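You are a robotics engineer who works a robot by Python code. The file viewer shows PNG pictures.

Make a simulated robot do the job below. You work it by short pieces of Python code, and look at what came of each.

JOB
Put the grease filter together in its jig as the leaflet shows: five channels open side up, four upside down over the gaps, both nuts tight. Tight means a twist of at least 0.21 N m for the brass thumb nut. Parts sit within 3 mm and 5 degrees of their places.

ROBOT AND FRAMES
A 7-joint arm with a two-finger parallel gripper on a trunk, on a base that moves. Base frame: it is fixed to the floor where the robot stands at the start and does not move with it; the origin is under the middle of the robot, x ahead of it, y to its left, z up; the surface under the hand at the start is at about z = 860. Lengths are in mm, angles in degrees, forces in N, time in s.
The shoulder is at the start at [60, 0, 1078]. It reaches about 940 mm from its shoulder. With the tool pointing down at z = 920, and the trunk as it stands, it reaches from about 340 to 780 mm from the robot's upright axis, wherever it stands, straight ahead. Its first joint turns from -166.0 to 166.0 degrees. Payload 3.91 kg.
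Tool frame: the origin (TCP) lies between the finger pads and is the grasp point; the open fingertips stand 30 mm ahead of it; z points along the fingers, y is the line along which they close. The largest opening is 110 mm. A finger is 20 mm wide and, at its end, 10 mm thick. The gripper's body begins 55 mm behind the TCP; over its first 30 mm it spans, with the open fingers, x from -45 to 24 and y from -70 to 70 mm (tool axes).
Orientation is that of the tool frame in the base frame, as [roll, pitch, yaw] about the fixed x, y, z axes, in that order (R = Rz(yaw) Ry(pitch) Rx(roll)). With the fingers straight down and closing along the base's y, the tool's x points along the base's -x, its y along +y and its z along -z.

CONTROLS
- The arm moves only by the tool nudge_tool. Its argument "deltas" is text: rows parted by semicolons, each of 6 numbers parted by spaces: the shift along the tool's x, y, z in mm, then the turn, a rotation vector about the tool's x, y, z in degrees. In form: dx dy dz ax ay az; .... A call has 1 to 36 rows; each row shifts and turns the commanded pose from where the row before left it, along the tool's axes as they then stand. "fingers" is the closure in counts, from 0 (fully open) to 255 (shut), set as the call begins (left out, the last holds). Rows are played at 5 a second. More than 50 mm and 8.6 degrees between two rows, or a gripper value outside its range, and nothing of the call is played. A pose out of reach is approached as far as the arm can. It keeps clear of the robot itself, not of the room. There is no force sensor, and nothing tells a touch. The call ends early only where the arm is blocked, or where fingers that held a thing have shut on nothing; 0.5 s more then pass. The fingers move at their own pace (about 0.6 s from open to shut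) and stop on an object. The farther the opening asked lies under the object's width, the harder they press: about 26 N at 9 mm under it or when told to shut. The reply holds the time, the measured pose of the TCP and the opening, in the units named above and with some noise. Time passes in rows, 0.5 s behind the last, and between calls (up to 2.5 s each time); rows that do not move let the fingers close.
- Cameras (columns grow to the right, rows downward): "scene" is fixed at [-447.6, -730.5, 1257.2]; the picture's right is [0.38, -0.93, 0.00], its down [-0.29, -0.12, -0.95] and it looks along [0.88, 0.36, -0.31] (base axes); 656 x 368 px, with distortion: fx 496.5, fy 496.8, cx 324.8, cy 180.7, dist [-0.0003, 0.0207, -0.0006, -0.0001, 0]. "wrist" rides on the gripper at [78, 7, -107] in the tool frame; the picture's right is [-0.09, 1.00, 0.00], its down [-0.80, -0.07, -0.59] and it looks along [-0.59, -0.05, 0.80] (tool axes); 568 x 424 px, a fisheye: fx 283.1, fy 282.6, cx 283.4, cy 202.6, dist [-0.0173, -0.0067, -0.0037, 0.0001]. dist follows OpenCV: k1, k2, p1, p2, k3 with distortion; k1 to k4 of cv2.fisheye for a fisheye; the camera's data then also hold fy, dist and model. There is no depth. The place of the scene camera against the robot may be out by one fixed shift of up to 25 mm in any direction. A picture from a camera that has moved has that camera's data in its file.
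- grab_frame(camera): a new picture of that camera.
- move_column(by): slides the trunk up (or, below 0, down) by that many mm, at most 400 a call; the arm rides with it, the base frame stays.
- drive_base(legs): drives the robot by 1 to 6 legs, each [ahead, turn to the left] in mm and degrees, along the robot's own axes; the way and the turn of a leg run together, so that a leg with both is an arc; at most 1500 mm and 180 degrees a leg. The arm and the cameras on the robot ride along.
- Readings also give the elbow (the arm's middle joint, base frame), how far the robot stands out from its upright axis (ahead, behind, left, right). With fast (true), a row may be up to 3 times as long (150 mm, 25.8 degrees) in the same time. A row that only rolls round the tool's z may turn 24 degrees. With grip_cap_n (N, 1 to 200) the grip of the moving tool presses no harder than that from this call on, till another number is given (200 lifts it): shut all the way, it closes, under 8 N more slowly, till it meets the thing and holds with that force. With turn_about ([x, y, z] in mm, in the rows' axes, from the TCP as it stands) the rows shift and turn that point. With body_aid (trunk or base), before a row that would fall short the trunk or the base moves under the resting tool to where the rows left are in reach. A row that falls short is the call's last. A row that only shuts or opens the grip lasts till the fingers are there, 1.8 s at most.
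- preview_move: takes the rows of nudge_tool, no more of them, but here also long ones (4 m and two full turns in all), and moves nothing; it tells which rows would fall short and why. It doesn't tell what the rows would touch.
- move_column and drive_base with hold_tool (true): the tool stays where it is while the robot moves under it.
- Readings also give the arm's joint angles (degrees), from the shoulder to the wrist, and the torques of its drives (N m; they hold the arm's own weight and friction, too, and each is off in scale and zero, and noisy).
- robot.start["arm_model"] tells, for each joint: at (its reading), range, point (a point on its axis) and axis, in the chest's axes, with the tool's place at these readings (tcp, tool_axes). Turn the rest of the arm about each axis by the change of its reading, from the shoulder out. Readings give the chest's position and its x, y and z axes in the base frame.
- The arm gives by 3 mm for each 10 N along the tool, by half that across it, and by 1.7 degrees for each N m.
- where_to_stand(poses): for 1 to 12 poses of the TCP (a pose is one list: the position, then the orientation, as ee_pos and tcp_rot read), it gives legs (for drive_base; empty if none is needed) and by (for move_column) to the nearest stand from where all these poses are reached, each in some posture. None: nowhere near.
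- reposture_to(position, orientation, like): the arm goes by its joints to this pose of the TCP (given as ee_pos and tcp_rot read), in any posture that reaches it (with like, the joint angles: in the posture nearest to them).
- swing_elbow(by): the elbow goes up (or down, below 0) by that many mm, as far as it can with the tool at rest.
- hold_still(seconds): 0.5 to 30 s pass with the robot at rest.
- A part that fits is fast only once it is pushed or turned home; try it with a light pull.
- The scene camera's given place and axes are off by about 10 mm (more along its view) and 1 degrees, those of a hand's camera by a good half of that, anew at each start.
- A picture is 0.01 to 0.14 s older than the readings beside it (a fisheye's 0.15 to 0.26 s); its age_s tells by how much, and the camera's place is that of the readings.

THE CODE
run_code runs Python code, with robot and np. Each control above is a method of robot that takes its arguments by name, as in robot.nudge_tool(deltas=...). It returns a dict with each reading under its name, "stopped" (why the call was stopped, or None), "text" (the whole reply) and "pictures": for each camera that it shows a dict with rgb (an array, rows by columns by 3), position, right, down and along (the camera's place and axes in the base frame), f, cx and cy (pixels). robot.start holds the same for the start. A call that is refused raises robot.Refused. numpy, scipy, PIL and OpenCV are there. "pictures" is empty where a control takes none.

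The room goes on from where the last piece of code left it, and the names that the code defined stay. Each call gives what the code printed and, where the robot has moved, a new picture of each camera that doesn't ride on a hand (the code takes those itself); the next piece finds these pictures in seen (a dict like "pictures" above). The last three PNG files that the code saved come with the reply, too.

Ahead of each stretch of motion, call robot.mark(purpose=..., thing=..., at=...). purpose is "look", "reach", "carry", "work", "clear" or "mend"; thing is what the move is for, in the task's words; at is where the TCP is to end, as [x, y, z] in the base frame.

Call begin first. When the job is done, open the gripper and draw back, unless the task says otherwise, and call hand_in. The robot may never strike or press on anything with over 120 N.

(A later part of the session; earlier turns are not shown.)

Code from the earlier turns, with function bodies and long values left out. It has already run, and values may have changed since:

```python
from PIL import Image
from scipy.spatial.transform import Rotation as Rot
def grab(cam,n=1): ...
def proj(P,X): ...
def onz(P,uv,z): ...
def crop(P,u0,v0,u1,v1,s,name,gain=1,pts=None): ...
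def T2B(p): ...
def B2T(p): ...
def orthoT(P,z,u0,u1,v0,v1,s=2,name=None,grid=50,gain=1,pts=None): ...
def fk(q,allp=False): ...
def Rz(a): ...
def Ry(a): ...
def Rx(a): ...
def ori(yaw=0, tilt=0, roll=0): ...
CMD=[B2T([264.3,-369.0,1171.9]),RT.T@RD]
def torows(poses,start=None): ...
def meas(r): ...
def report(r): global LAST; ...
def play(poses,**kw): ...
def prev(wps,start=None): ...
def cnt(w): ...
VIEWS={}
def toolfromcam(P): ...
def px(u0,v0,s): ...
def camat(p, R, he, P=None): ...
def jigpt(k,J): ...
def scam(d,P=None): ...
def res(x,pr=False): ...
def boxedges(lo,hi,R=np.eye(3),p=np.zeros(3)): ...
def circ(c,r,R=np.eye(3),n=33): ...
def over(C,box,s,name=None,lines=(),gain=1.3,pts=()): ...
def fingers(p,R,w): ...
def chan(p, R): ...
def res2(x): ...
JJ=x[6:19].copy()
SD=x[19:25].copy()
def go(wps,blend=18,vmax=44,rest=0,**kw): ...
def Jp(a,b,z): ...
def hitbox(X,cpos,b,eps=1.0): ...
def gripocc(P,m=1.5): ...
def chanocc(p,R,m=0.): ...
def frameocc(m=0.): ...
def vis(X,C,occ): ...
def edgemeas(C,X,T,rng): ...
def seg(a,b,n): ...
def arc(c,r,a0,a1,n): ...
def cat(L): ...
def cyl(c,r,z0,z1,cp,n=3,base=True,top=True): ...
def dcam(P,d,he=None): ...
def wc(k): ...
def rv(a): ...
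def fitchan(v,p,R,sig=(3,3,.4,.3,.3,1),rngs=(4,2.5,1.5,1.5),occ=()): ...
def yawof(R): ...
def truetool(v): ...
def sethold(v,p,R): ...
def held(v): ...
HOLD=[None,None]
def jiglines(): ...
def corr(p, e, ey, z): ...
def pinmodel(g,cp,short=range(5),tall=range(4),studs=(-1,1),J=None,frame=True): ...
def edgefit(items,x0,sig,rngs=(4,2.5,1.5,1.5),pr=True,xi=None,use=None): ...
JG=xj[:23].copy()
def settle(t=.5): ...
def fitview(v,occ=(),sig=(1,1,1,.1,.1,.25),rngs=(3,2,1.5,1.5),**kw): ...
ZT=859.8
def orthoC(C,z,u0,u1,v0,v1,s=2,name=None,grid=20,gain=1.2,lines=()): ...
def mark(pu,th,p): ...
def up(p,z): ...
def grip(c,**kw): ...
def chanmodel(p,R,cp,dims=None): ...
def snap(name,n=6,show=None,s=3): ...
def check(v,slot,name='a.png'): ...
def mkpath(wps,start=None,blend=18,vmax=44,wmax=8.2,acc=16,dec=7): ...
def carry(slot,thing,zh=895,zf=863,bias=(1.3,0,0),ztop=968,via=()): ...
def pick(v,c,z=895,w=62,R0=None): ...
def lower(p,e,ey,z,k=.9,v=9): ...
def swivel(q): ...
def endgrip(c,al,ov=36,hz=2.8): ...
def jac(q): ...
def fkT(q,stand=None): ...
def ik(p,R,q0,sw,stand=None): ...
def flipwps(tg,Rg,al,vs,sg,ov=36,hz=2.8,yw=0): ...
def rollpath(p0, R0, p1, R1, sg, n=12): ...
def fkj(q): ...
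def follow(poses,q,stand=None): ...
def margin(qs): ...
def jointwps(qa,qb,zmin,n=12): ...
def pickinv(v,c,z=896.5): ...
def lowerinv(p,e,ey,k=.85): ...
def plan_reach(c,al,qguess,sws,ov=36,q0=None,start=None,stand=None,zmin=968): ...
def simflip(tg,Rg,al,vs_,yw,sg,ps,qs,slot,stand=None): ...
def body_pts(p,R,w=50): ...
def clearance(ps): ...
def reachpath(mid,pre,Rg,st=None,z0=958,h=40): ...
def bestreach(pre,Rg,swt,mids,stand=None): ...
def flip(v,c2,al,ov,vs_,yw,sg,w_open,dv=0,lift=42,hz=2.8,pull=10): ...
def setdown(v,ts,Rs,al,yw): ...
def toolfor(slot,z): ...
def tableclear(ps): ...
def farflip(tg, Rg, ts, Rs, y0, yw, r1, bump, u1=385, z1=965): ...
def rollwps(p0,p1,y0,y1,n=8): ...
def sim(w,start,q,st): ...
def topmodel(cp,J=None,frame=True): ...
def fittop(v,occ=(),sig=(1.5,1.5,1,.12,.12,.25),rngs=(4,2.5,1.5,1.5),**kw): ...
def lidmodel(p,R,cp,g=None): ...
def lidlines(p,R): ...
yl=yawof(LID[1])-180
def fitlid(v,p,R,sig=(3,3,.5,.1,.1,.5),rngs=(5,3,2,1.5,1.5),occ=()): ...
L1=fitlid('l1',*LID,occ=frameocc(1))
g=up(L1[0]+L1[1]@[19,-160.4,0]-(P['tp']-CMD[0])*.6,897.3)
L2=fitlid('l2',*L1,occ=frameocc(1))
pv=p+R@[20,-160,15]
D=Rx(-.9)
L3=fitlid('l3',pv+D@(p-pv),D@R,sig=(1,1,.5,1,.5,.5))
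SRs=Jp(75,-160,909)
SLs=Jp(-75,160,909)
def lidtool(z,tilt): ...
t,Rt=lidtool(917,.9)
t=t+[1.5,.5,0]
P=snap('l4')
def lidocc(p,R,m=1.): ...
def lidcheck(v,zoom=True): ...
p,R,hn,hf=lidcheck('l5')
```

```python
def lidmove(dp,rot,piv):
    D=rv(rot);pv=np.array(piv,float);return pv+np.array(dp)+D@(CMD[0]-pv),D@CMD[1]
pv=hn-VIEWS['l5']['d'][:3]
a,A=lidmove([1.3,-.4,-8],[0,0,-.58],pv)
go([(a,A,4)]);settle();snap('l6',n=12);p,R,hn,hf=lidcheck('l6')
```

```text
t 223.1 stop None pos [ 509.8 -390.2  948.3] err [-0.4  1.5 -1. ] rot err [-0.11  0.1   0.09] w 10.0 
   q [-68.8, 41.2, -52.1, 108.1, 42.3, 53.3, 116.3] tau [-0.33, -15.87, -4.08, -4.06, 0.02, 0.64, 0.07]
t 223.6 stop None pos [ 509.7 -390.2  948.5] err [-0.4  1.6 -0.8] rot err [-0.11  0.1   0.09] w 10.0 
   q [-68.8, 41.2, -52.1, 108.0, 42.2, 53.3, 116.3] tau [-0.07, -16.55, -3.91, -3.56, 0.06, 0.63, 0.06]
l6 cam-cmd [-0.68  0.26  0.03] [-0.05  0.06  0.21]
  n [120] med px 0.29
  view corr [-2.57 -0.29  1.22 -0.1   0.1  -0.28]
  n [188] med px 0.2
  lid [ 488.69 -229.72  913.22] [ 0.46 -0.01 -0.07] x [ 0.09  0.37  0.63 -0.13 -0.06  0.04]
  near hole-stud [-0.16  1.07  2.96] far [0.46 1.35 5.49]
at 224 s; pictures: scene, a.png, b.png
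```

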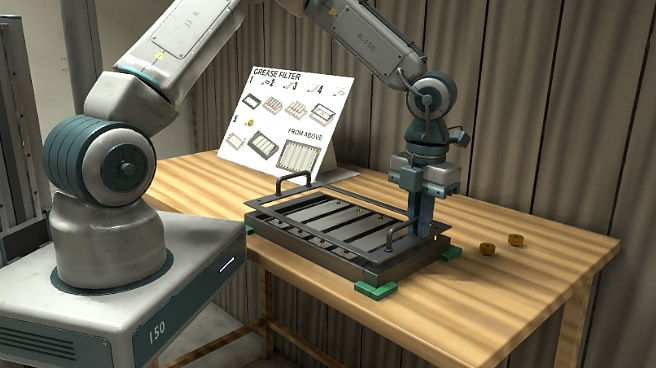

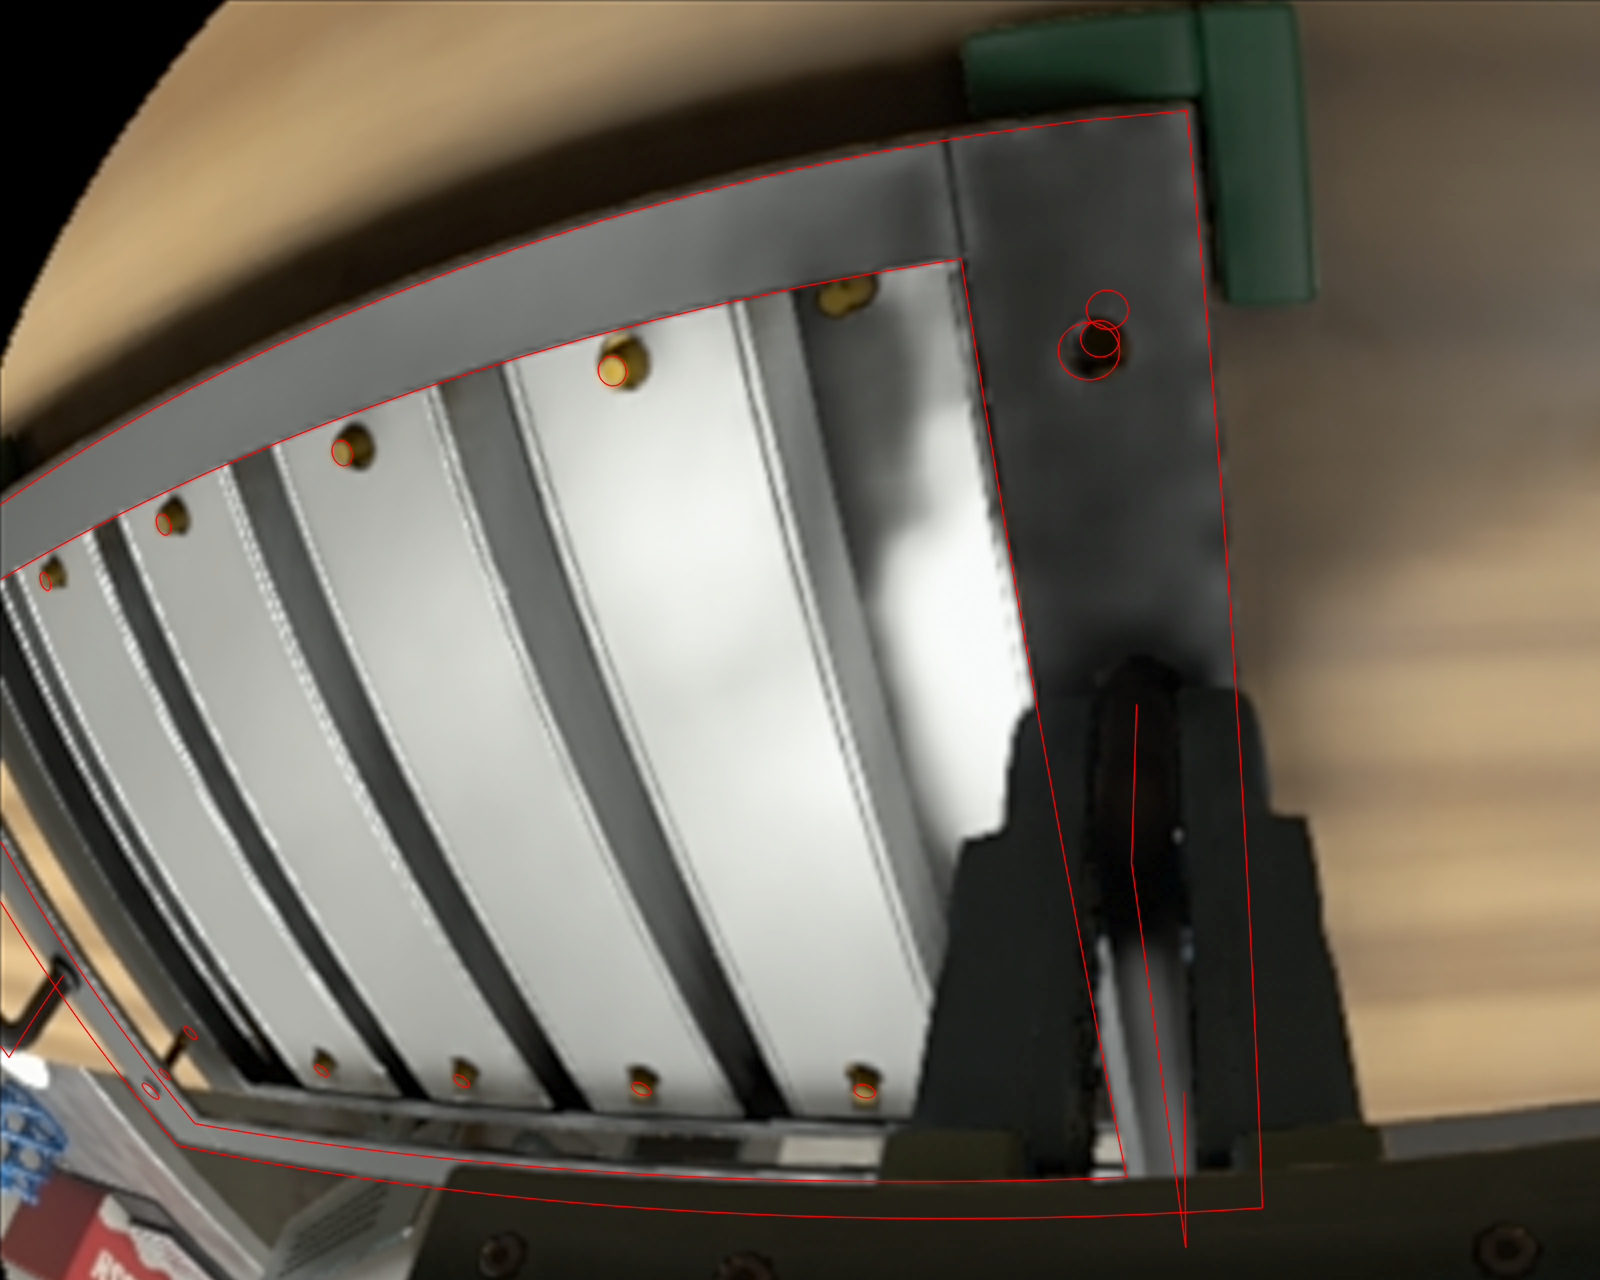

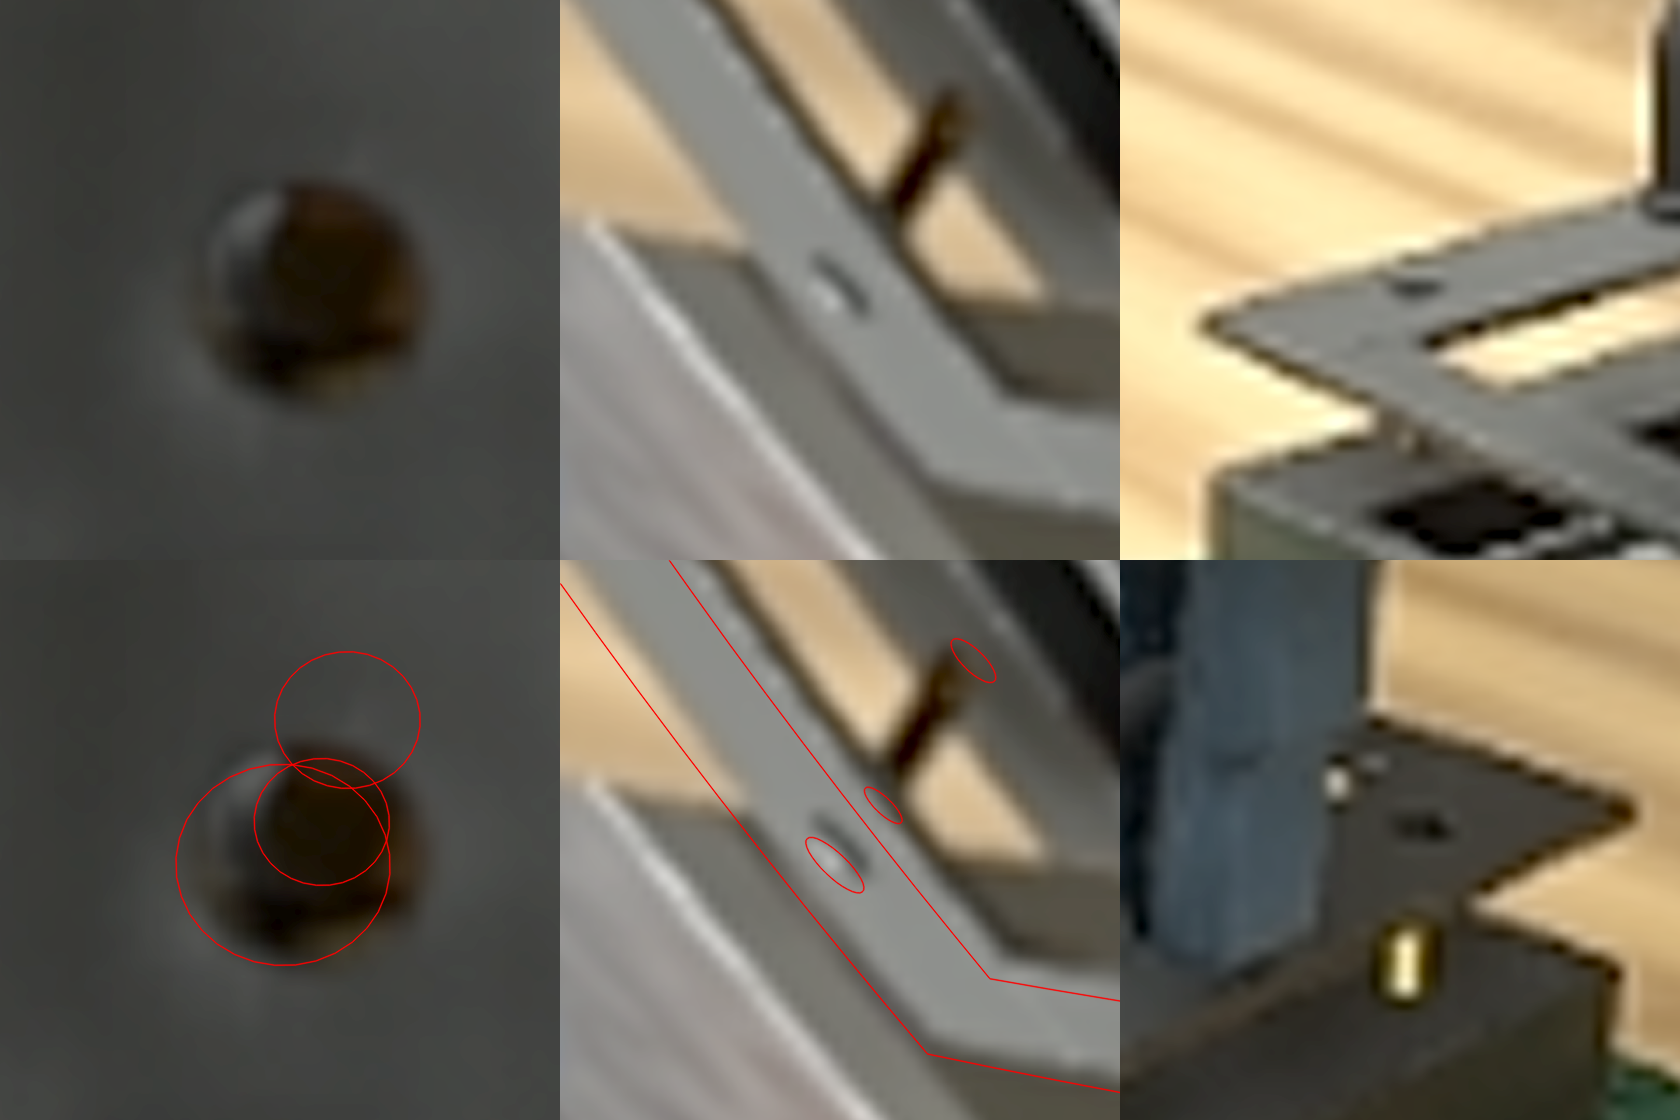

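```python
a=CMD[0]+[-.2,-.55,-1.2]
go([(a,CMD[1],2),(a+[0,0,-7],CMD[1],3)],blend=0);settle();snap('l7',n=12);p,R,hn,hf=lidcheck('l7')
```

```text
t 224.6 stop None pos [ 508.9 -390.6  942. ] err [-1.   1.7  0.9] rot err [-0.11  0.1   0.09] w 10.0 
   q [-68.2, 41.8, -51.3, 108.3, 42.9, 52.4, 115.7] tau [0.43, -15.87, -3.69, -3.86, 0.12, 0.66, 0.06]
t 225.1 stop None pos [ 509.2 -390.6  942. ] err [-0.8  1.6  0.9] rot err [-0.11  0.1   0.09] w 10.0 
   q [-68.2, 41.8, -51.3, 108.3, 42.9, 52.4, 115.7] tau [-0.29, -16.32, -4.12, -3.78, 0.05, 0.64, 0.06]
l7 cam-cmd [-0.9   0.94  0.48] [-0.    0.1   0.23]
  n [110] med px 0.28
  view corr [-2.18 -0.55  0.23  0.07  0.19 -0.11]
  n [200] med px 0.23
  lid [ 488.2  -230.74  905.69] [ 0.59 -0.11  0.06] x [-0.04 -0.54  0.59 -0.05 -0.2  -0.04]
  near hole-stud [-0.28  0.23 -4.83] far [-0.4   0.16 -1.79]
at 225 s; pictures: scene, a.png, b.png
```

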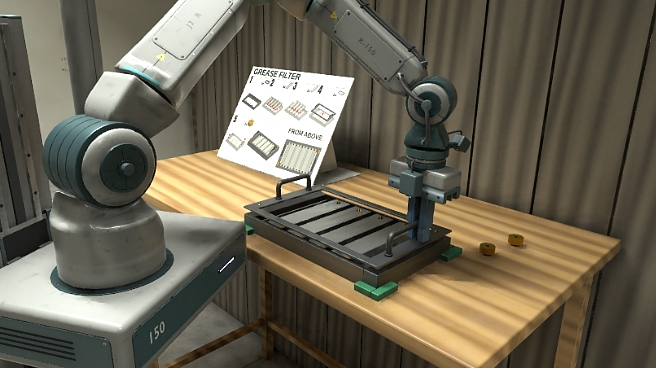

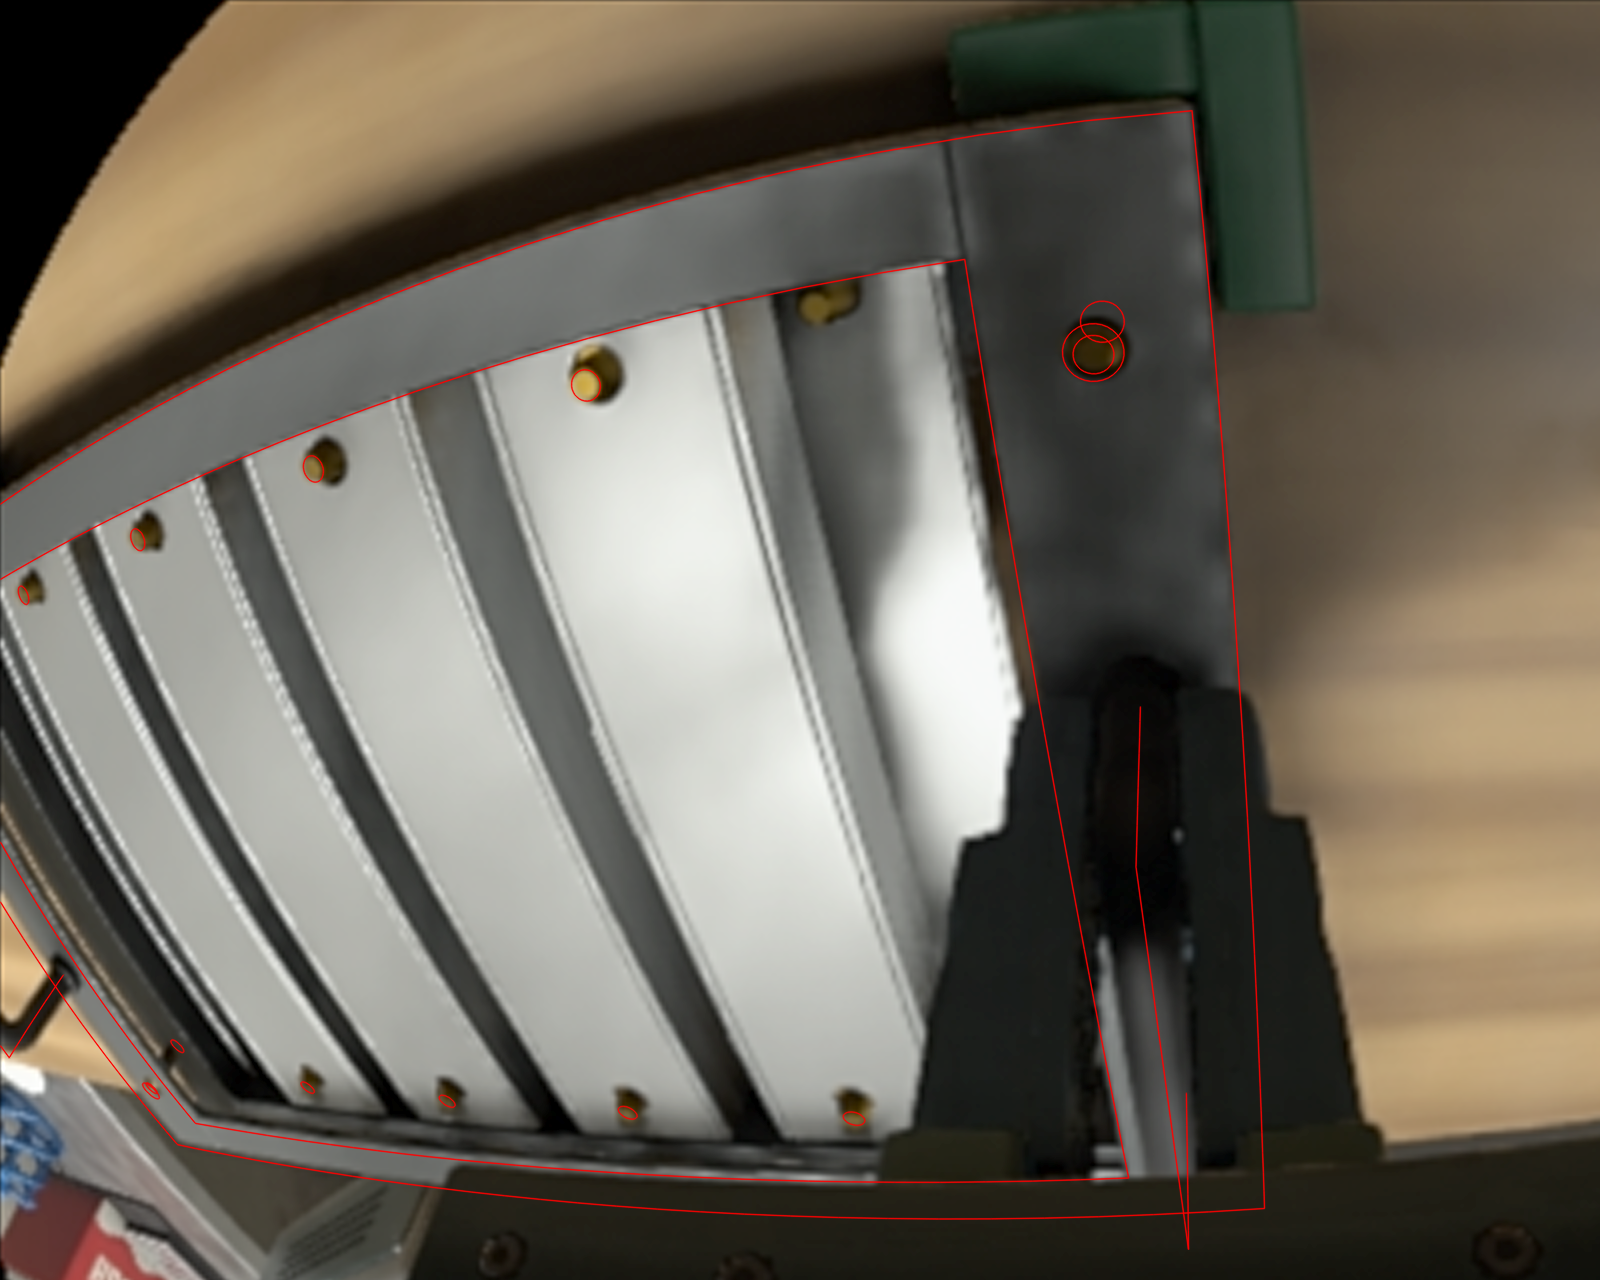

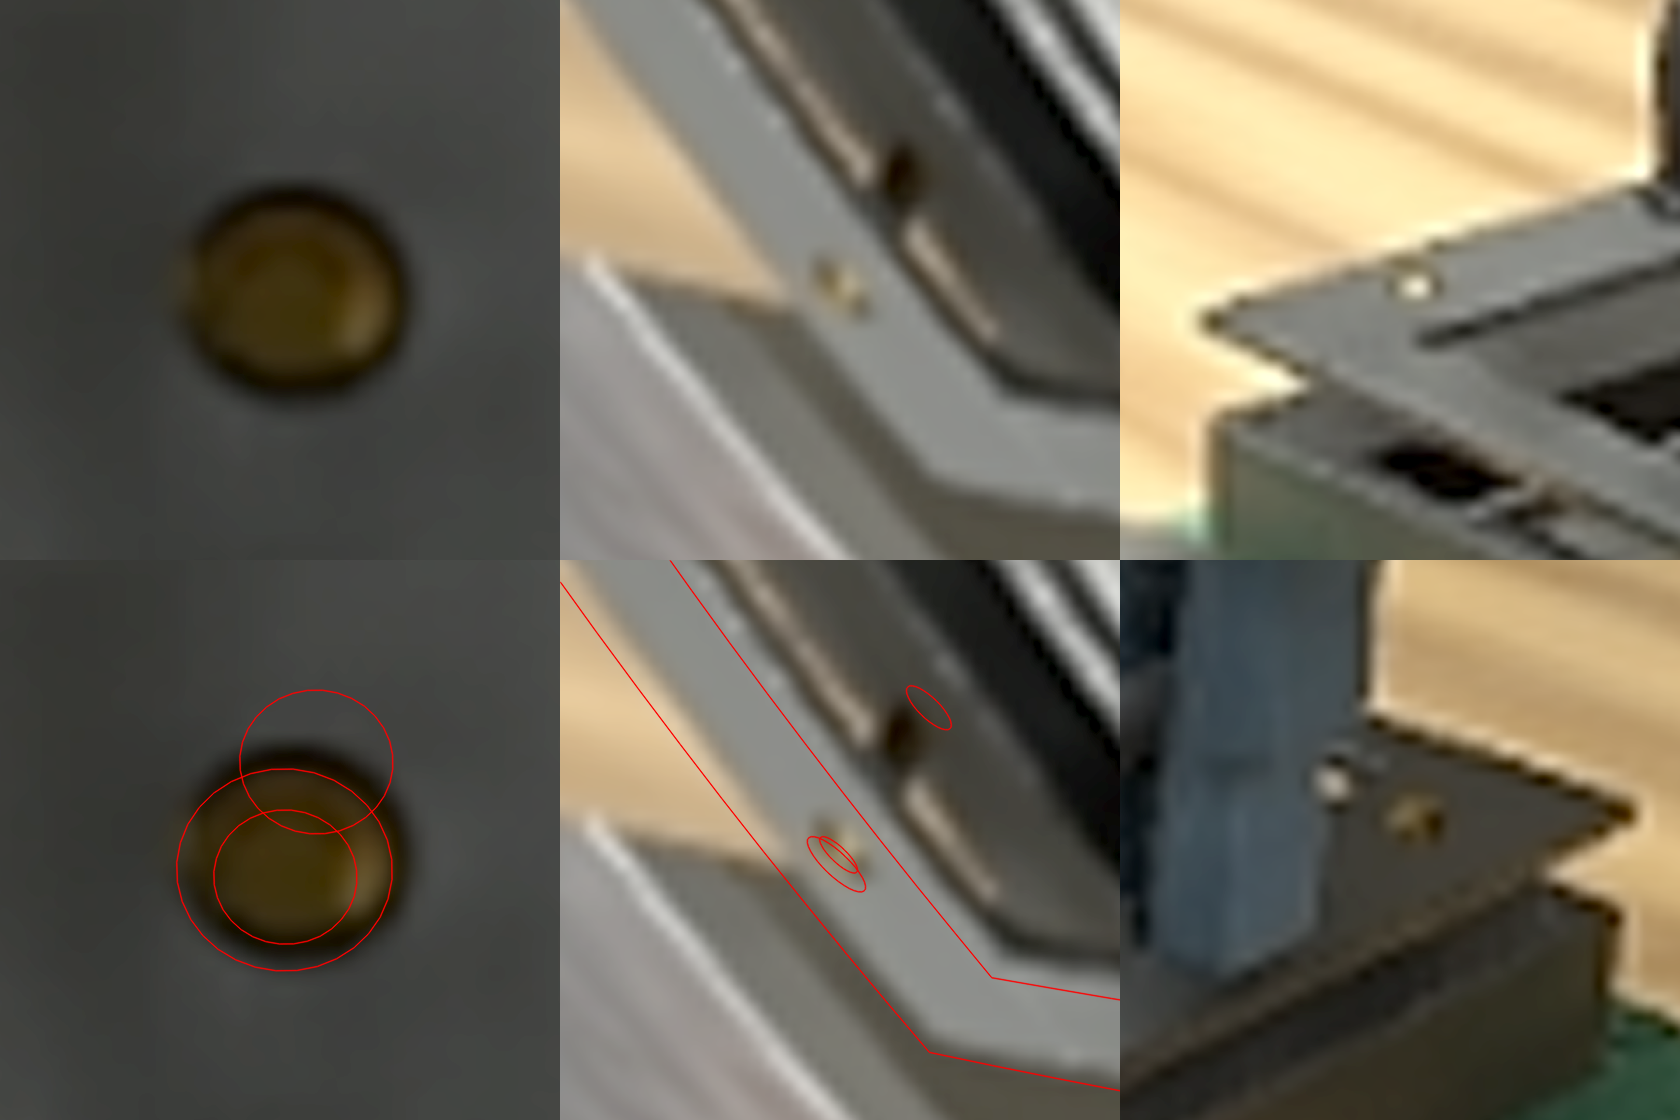

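```python
pv=hn-VIEWS['l7']['d'][:3]
a,A=lidmove([0,0,-14.2],[-.6,0,0],pv)
go([(a,A,5)]);settle();snap('l8',n=12);p,R,hn,hf=lidcheck('l8')
```

```text
t 226.0 stop None pos [ 509.8 -390.9  931.3] err [-0.1  1.   4.4] rot err [0.08 0.   0.19] w 10.0 
   q [-67.7, 42.7, -50.4, 108.7, 43.9, 51.0, 115.1] tau [2.18, -11.75, -3.0, -1.89, -0.08, -0.13, 0.01]
t 226.5 stop None pos [ 509.8 -390.9  931.3] err [-0.1  1.   4.4] rot err [0.08 0.   0.19] w 10.0 
   q [-67.7, 42.7, -50.4, 108.7, 43.9, 51.0, 115.1] tau [1.4, -12.66, -3.33, -1.95, -0.1, -0.03, 0.06]
l8 cam-cmd [-0.91  1.19  5.15] [0.21 0.14 0.22]
  n [83] med px 0.23
  view corr [-2.79 -0.1  -0.81  0.16  0.13 -0.19]
  n [204] med px 0.2
  lid [ 487.58 -229.93  893.74] [ 0.3  -0.59  0.12] x [ 0.11 -0.04 -0.04  0.02 -0.44  0.05]
  near hole-stud [ -0.71   1.12 -15.31] far [ -1.21   0.89 -15.21]
at 227 s; pictures: scene, a.png, b.png
```

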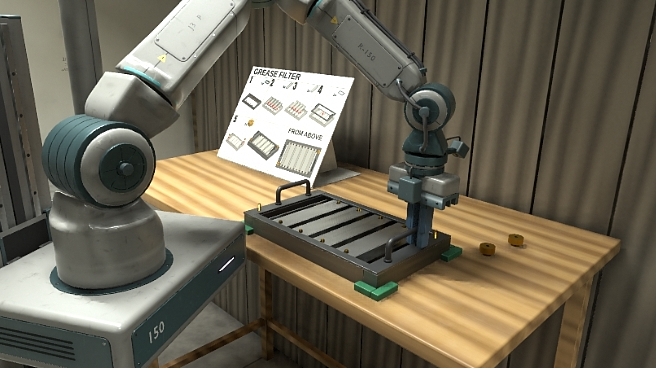

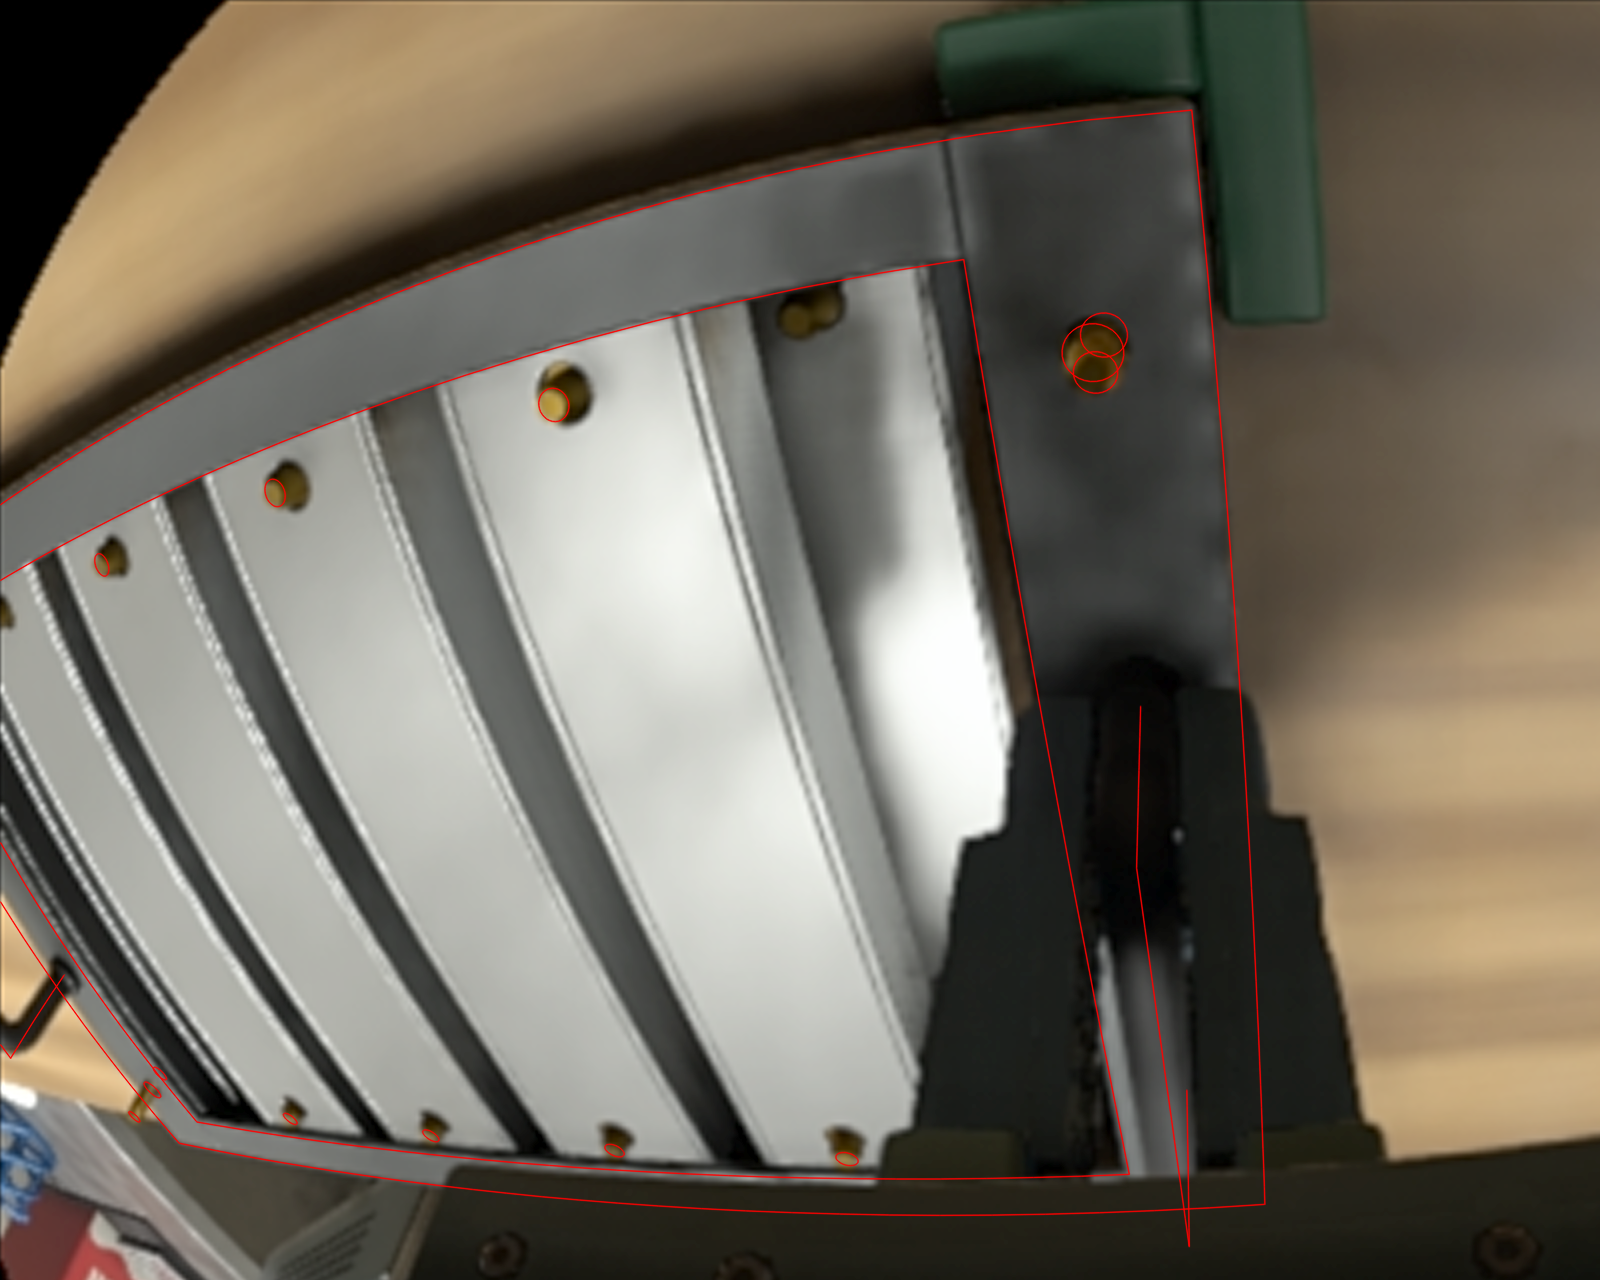

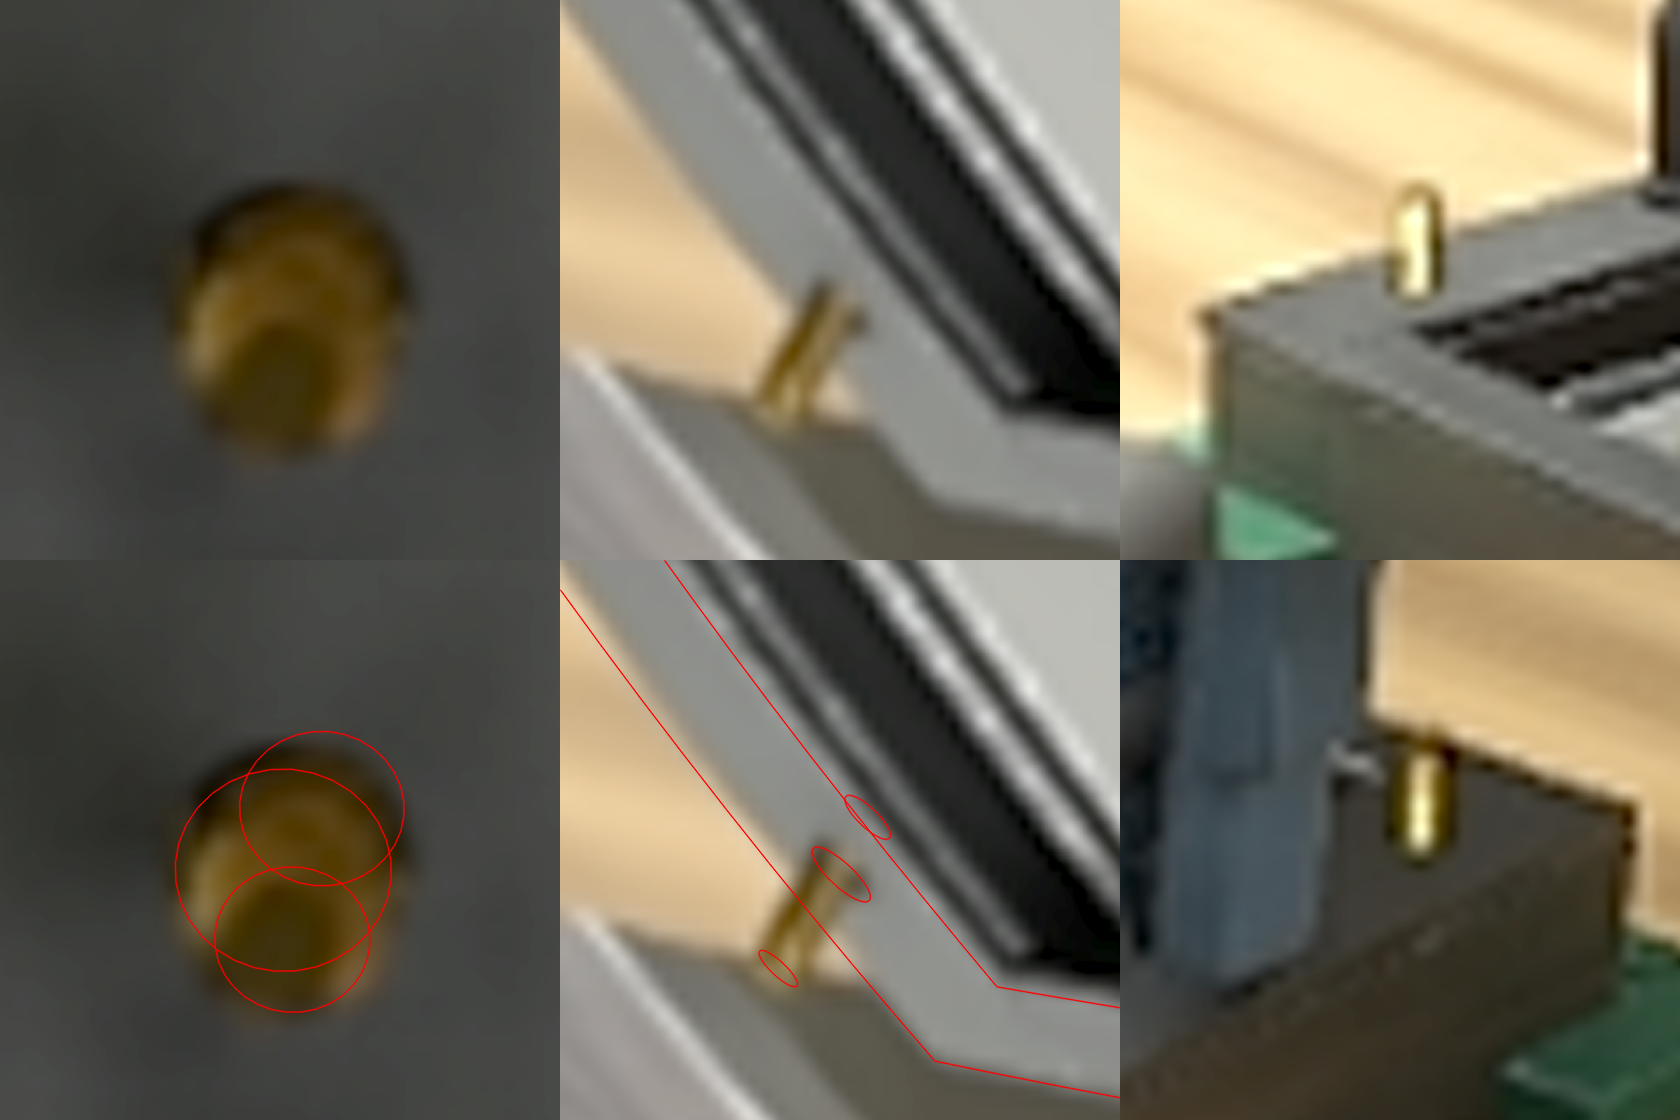

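```python
print(list(VIEWS))
S=scam(SD,grab('scene',12))
N1=np.array([641,-452,ZT]);N2=np.array([719,-468,ZT])
rows=[]
for N in(N1,N2):
    ims=[]
    for C in [wc(k) for k in('l1','l3','i0')]+[S]:
        q=proj(C,N+[0,0,9]).round();print(q,C['position'].round());h=32 if C is not S else 16
        ims.append(over(C,(q[0]-h,q[1]-h,q[0]+h,q[1]+h),224//h,None,[],1.5,pts=[N+[0,0,18]]))
    rows.append(np.hstack(ims))
Image.fromarray(np.vstack(rows)).save('a.png')
over(S,(230,160,480,310),7,'b.png',[],1.5);
```

```text
['v0', 'v1', 'v2', 'v3', 'v4', 'v4b', 'v5', 'v5b', 'v5c', 'v6', 'v7', 'v8', 'd1', 'd2', 'd3', 'd4', 'e1', 'e2', 'e3', 'f0', 'f1', 'f2', 'f3', 'f4', 'h0', 'h1', 'h2', 'h3', 'h4', 'g0', 'g1', 'g2', 'g3', 'g4', 'g5', 'g6', 'a0', 'a1', 'a2', 'a3', 'a4', 'a5', 'a6', 'b0', 'b1', 'b2', 'b3', 'b4', 'b5', 'b6', 'i0', 'i1', 'i2', 'i3', 'i4', 'i5', 'i6', 'l0', 'l1', 'l2', 'l3', 'l4', 'l5', 'l6', 'l7', 'l8']
[420. 231.] [ 822. -349. 1045.]
[425. 242.] [ 822. -349. 1030.]
[153. 254.] [ 580. -545. 1026.]
[487. 249.] [-146. -833. 1262.]
[451. 155.] [ 822. -349. 1045.]
[459. 164.] [ 822. -349. 1030.]
[184. 156.] [ 580. -545. 1026.]
[515. 240.] [-146. -833. 1262.]
at 227 s; pictures: a.png, b.png
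```

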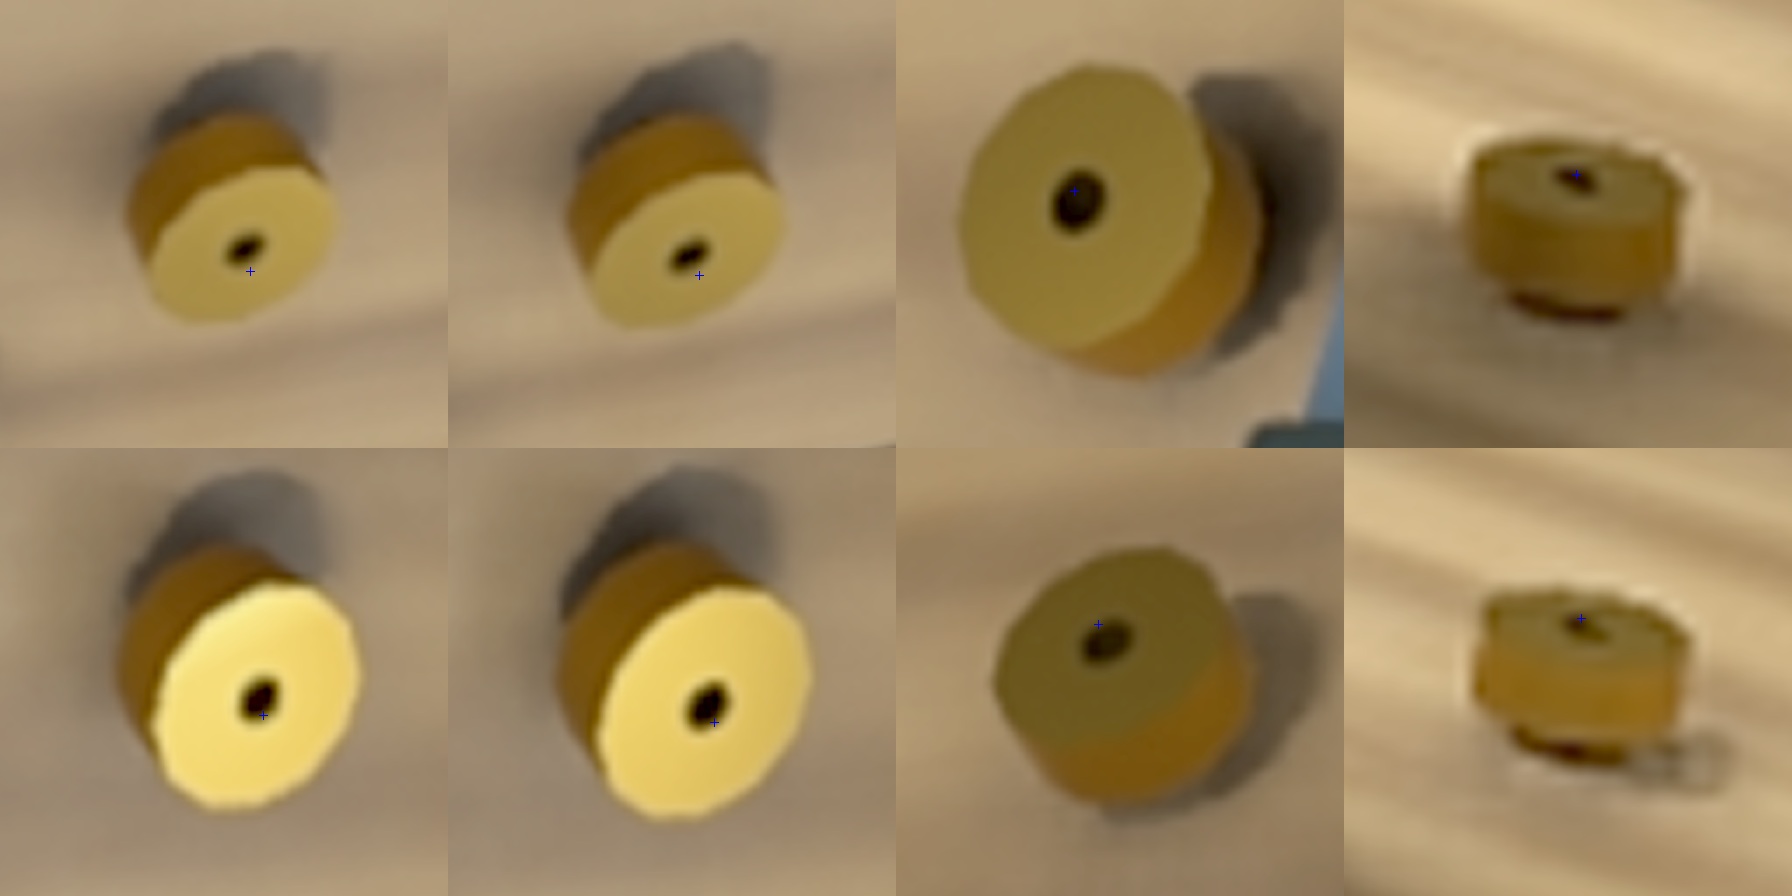

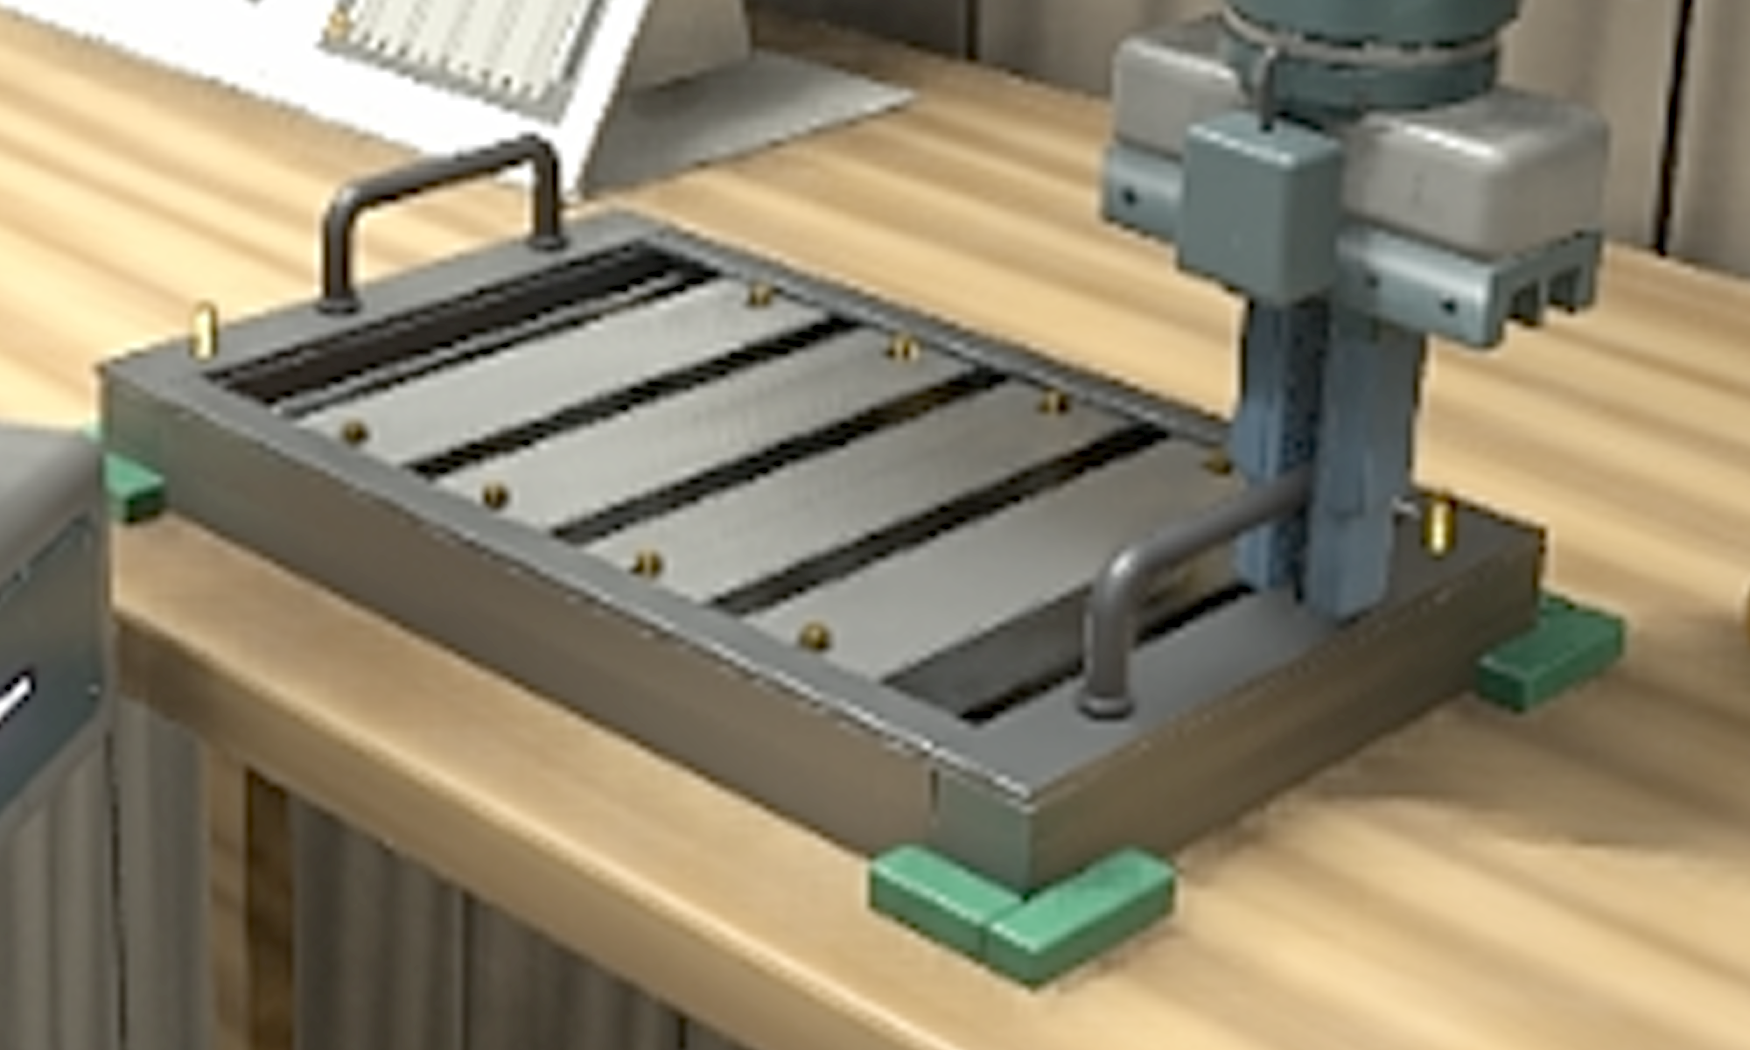

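```python
NG=np.array([13.5,17.,4.,2.6]) # circumradius, top height, knurl bottom height, hole r
def nutmodel(p,R,cp,g=None,hole=True):
    g=NG if g is None else g;c=R.T@(cp-p);L=[];M=[]
    an=np.radians(np.arange(13)*30+15);V=np.c_[g[0]*np.cos(an),g[0]*np.sin(an)];fr=[]
    for i in range(12):
        a,b=V[i]*.85+V[i+1]*.15,V[i]*.15+V[i+1]*.85;m=(a+b)/2;f=(c[:2]-m)@m/np.linalg.norm(m)/np.linalg.norm(c[:2]-m);fr.append(f)
        L.append(seg([*a,g[1]],[*b,g[1]],5));M+=[not(-.02<f<.3)]*5
        L.append(seg([*a,g[2]],[*b,g[2]],5));M+=[f>.3]*5
    for i in range(12):
        L.append(seg([*V[i],g[2]+2],[*V[i],g[1]-2],5));M+=[fr[i]*fr[i-1]<0]*5
    L.append(arc([0,0,g[1]],g[3],0,2*np.pi,16));M+=[hole]*16
    X,T=cat(L);return X@R.T+p,T@R.T,np.array(M)
def nutlines(p,R,g=None):
    g=NG if g is None else g;an=np.radians(np.arange(13)*30+15)
    return [np.c_[g[0]*np.cos(an),g[0]*np.sin(an),0*an+z]@R.T+p for z in g[1:3]]+[circ([0,0,g[1]],g[3])@R.T+p]
NUT=[]
rows=[]
for N in(np.array([643,-452,ZT]),np.array([719,-468,ZT])):
    Cs=[wc(k) for k in('l1','l3','i0')]+[S];best=None
    for y0 in(0,10,20):
        its=[((lambda x,C=C:C),(lambda x,C,k=k:nutmodel(np.array([x[0]+x[7+2*k],x[1]+x[8+2*k],ZT]),Rz(x[2]),C['position'],x[3:7])),lambda x:[]) for k,C in enumerate(Cs)]
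        x=edgefit(its,np.r_[N[:2],y0,NG,np.zeros(8)],[5,5,20,1,2,2,.5]+[.6]*8,rngs=(4,3,2,1.5,1.2,1.2));print(x.round(2))
    NUT.append(x)
    ims=[]
    for k,C in enumerate(Cs):
        q=proj(C,N+[0,0,9]).round();h=32 if C is not S else 16
        ims.append(over(C,(q[0]-h,q[1]-h,q[0]+h,q[1]+h),224//h,None,nutlines(np.array([x[0]+x[7+2*k],x[1]+x[8+2*k],ZT]),Rz(x[2]),x[3:7]),1.5))
    rows.append(np.hstack(ims))
Image.fromarray(np.vstack(rows)).save('a.png')
```

```text
n [99, 96, 105, 105] med px 0.19
[ 642.6  -451.21   -7.07   13.99   15.79    6.14    2.47    0.57   -0.21    0.42    0.33   -1.86   -0.22    0.86    0.11]
  n [102, 96, 105, 105] med px 0.2
[ 642.61 -451.21   22.04   13.98   15.77    5.91    2.48    0.6    -0.2     0.39    0.32   -1.86   -0.21    0.86    0.1 ]
  n [101, 97, 104, 105] med px 0.19
[ 642.59 -451.21   22.64   13.99   15.78    6.1     2.47    0.55   -0.21    0.43    0.34   -1.85   -0.21    0.86    0.09]
  n [102, 98, 89, 104] med px 0.2
[ 719.26 -468.41   -5.28   14.33   15.84    6.44    1.8     0.48   -0.22    0.32    0.18   -1.52   -0.63    0.72    0.65]
  n [96, 95, 88, 96] med px 0.26
[ 719.28 -468.49    4.64   14.31   15.76    6.15    1.81    0.34   -0.15    0.24    0.26   -1.37   -0.4     0.79    0.27]
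  n [102, 99, 89, 104] med px 0.2
[ 719.27 -468.41   24.49   14.35   15.79    6.49    1.85    0.51   -0.19    0.3     0.15   -1.56   -0.6     0.75    0.63]
at 227 s; pictures: a.png
```

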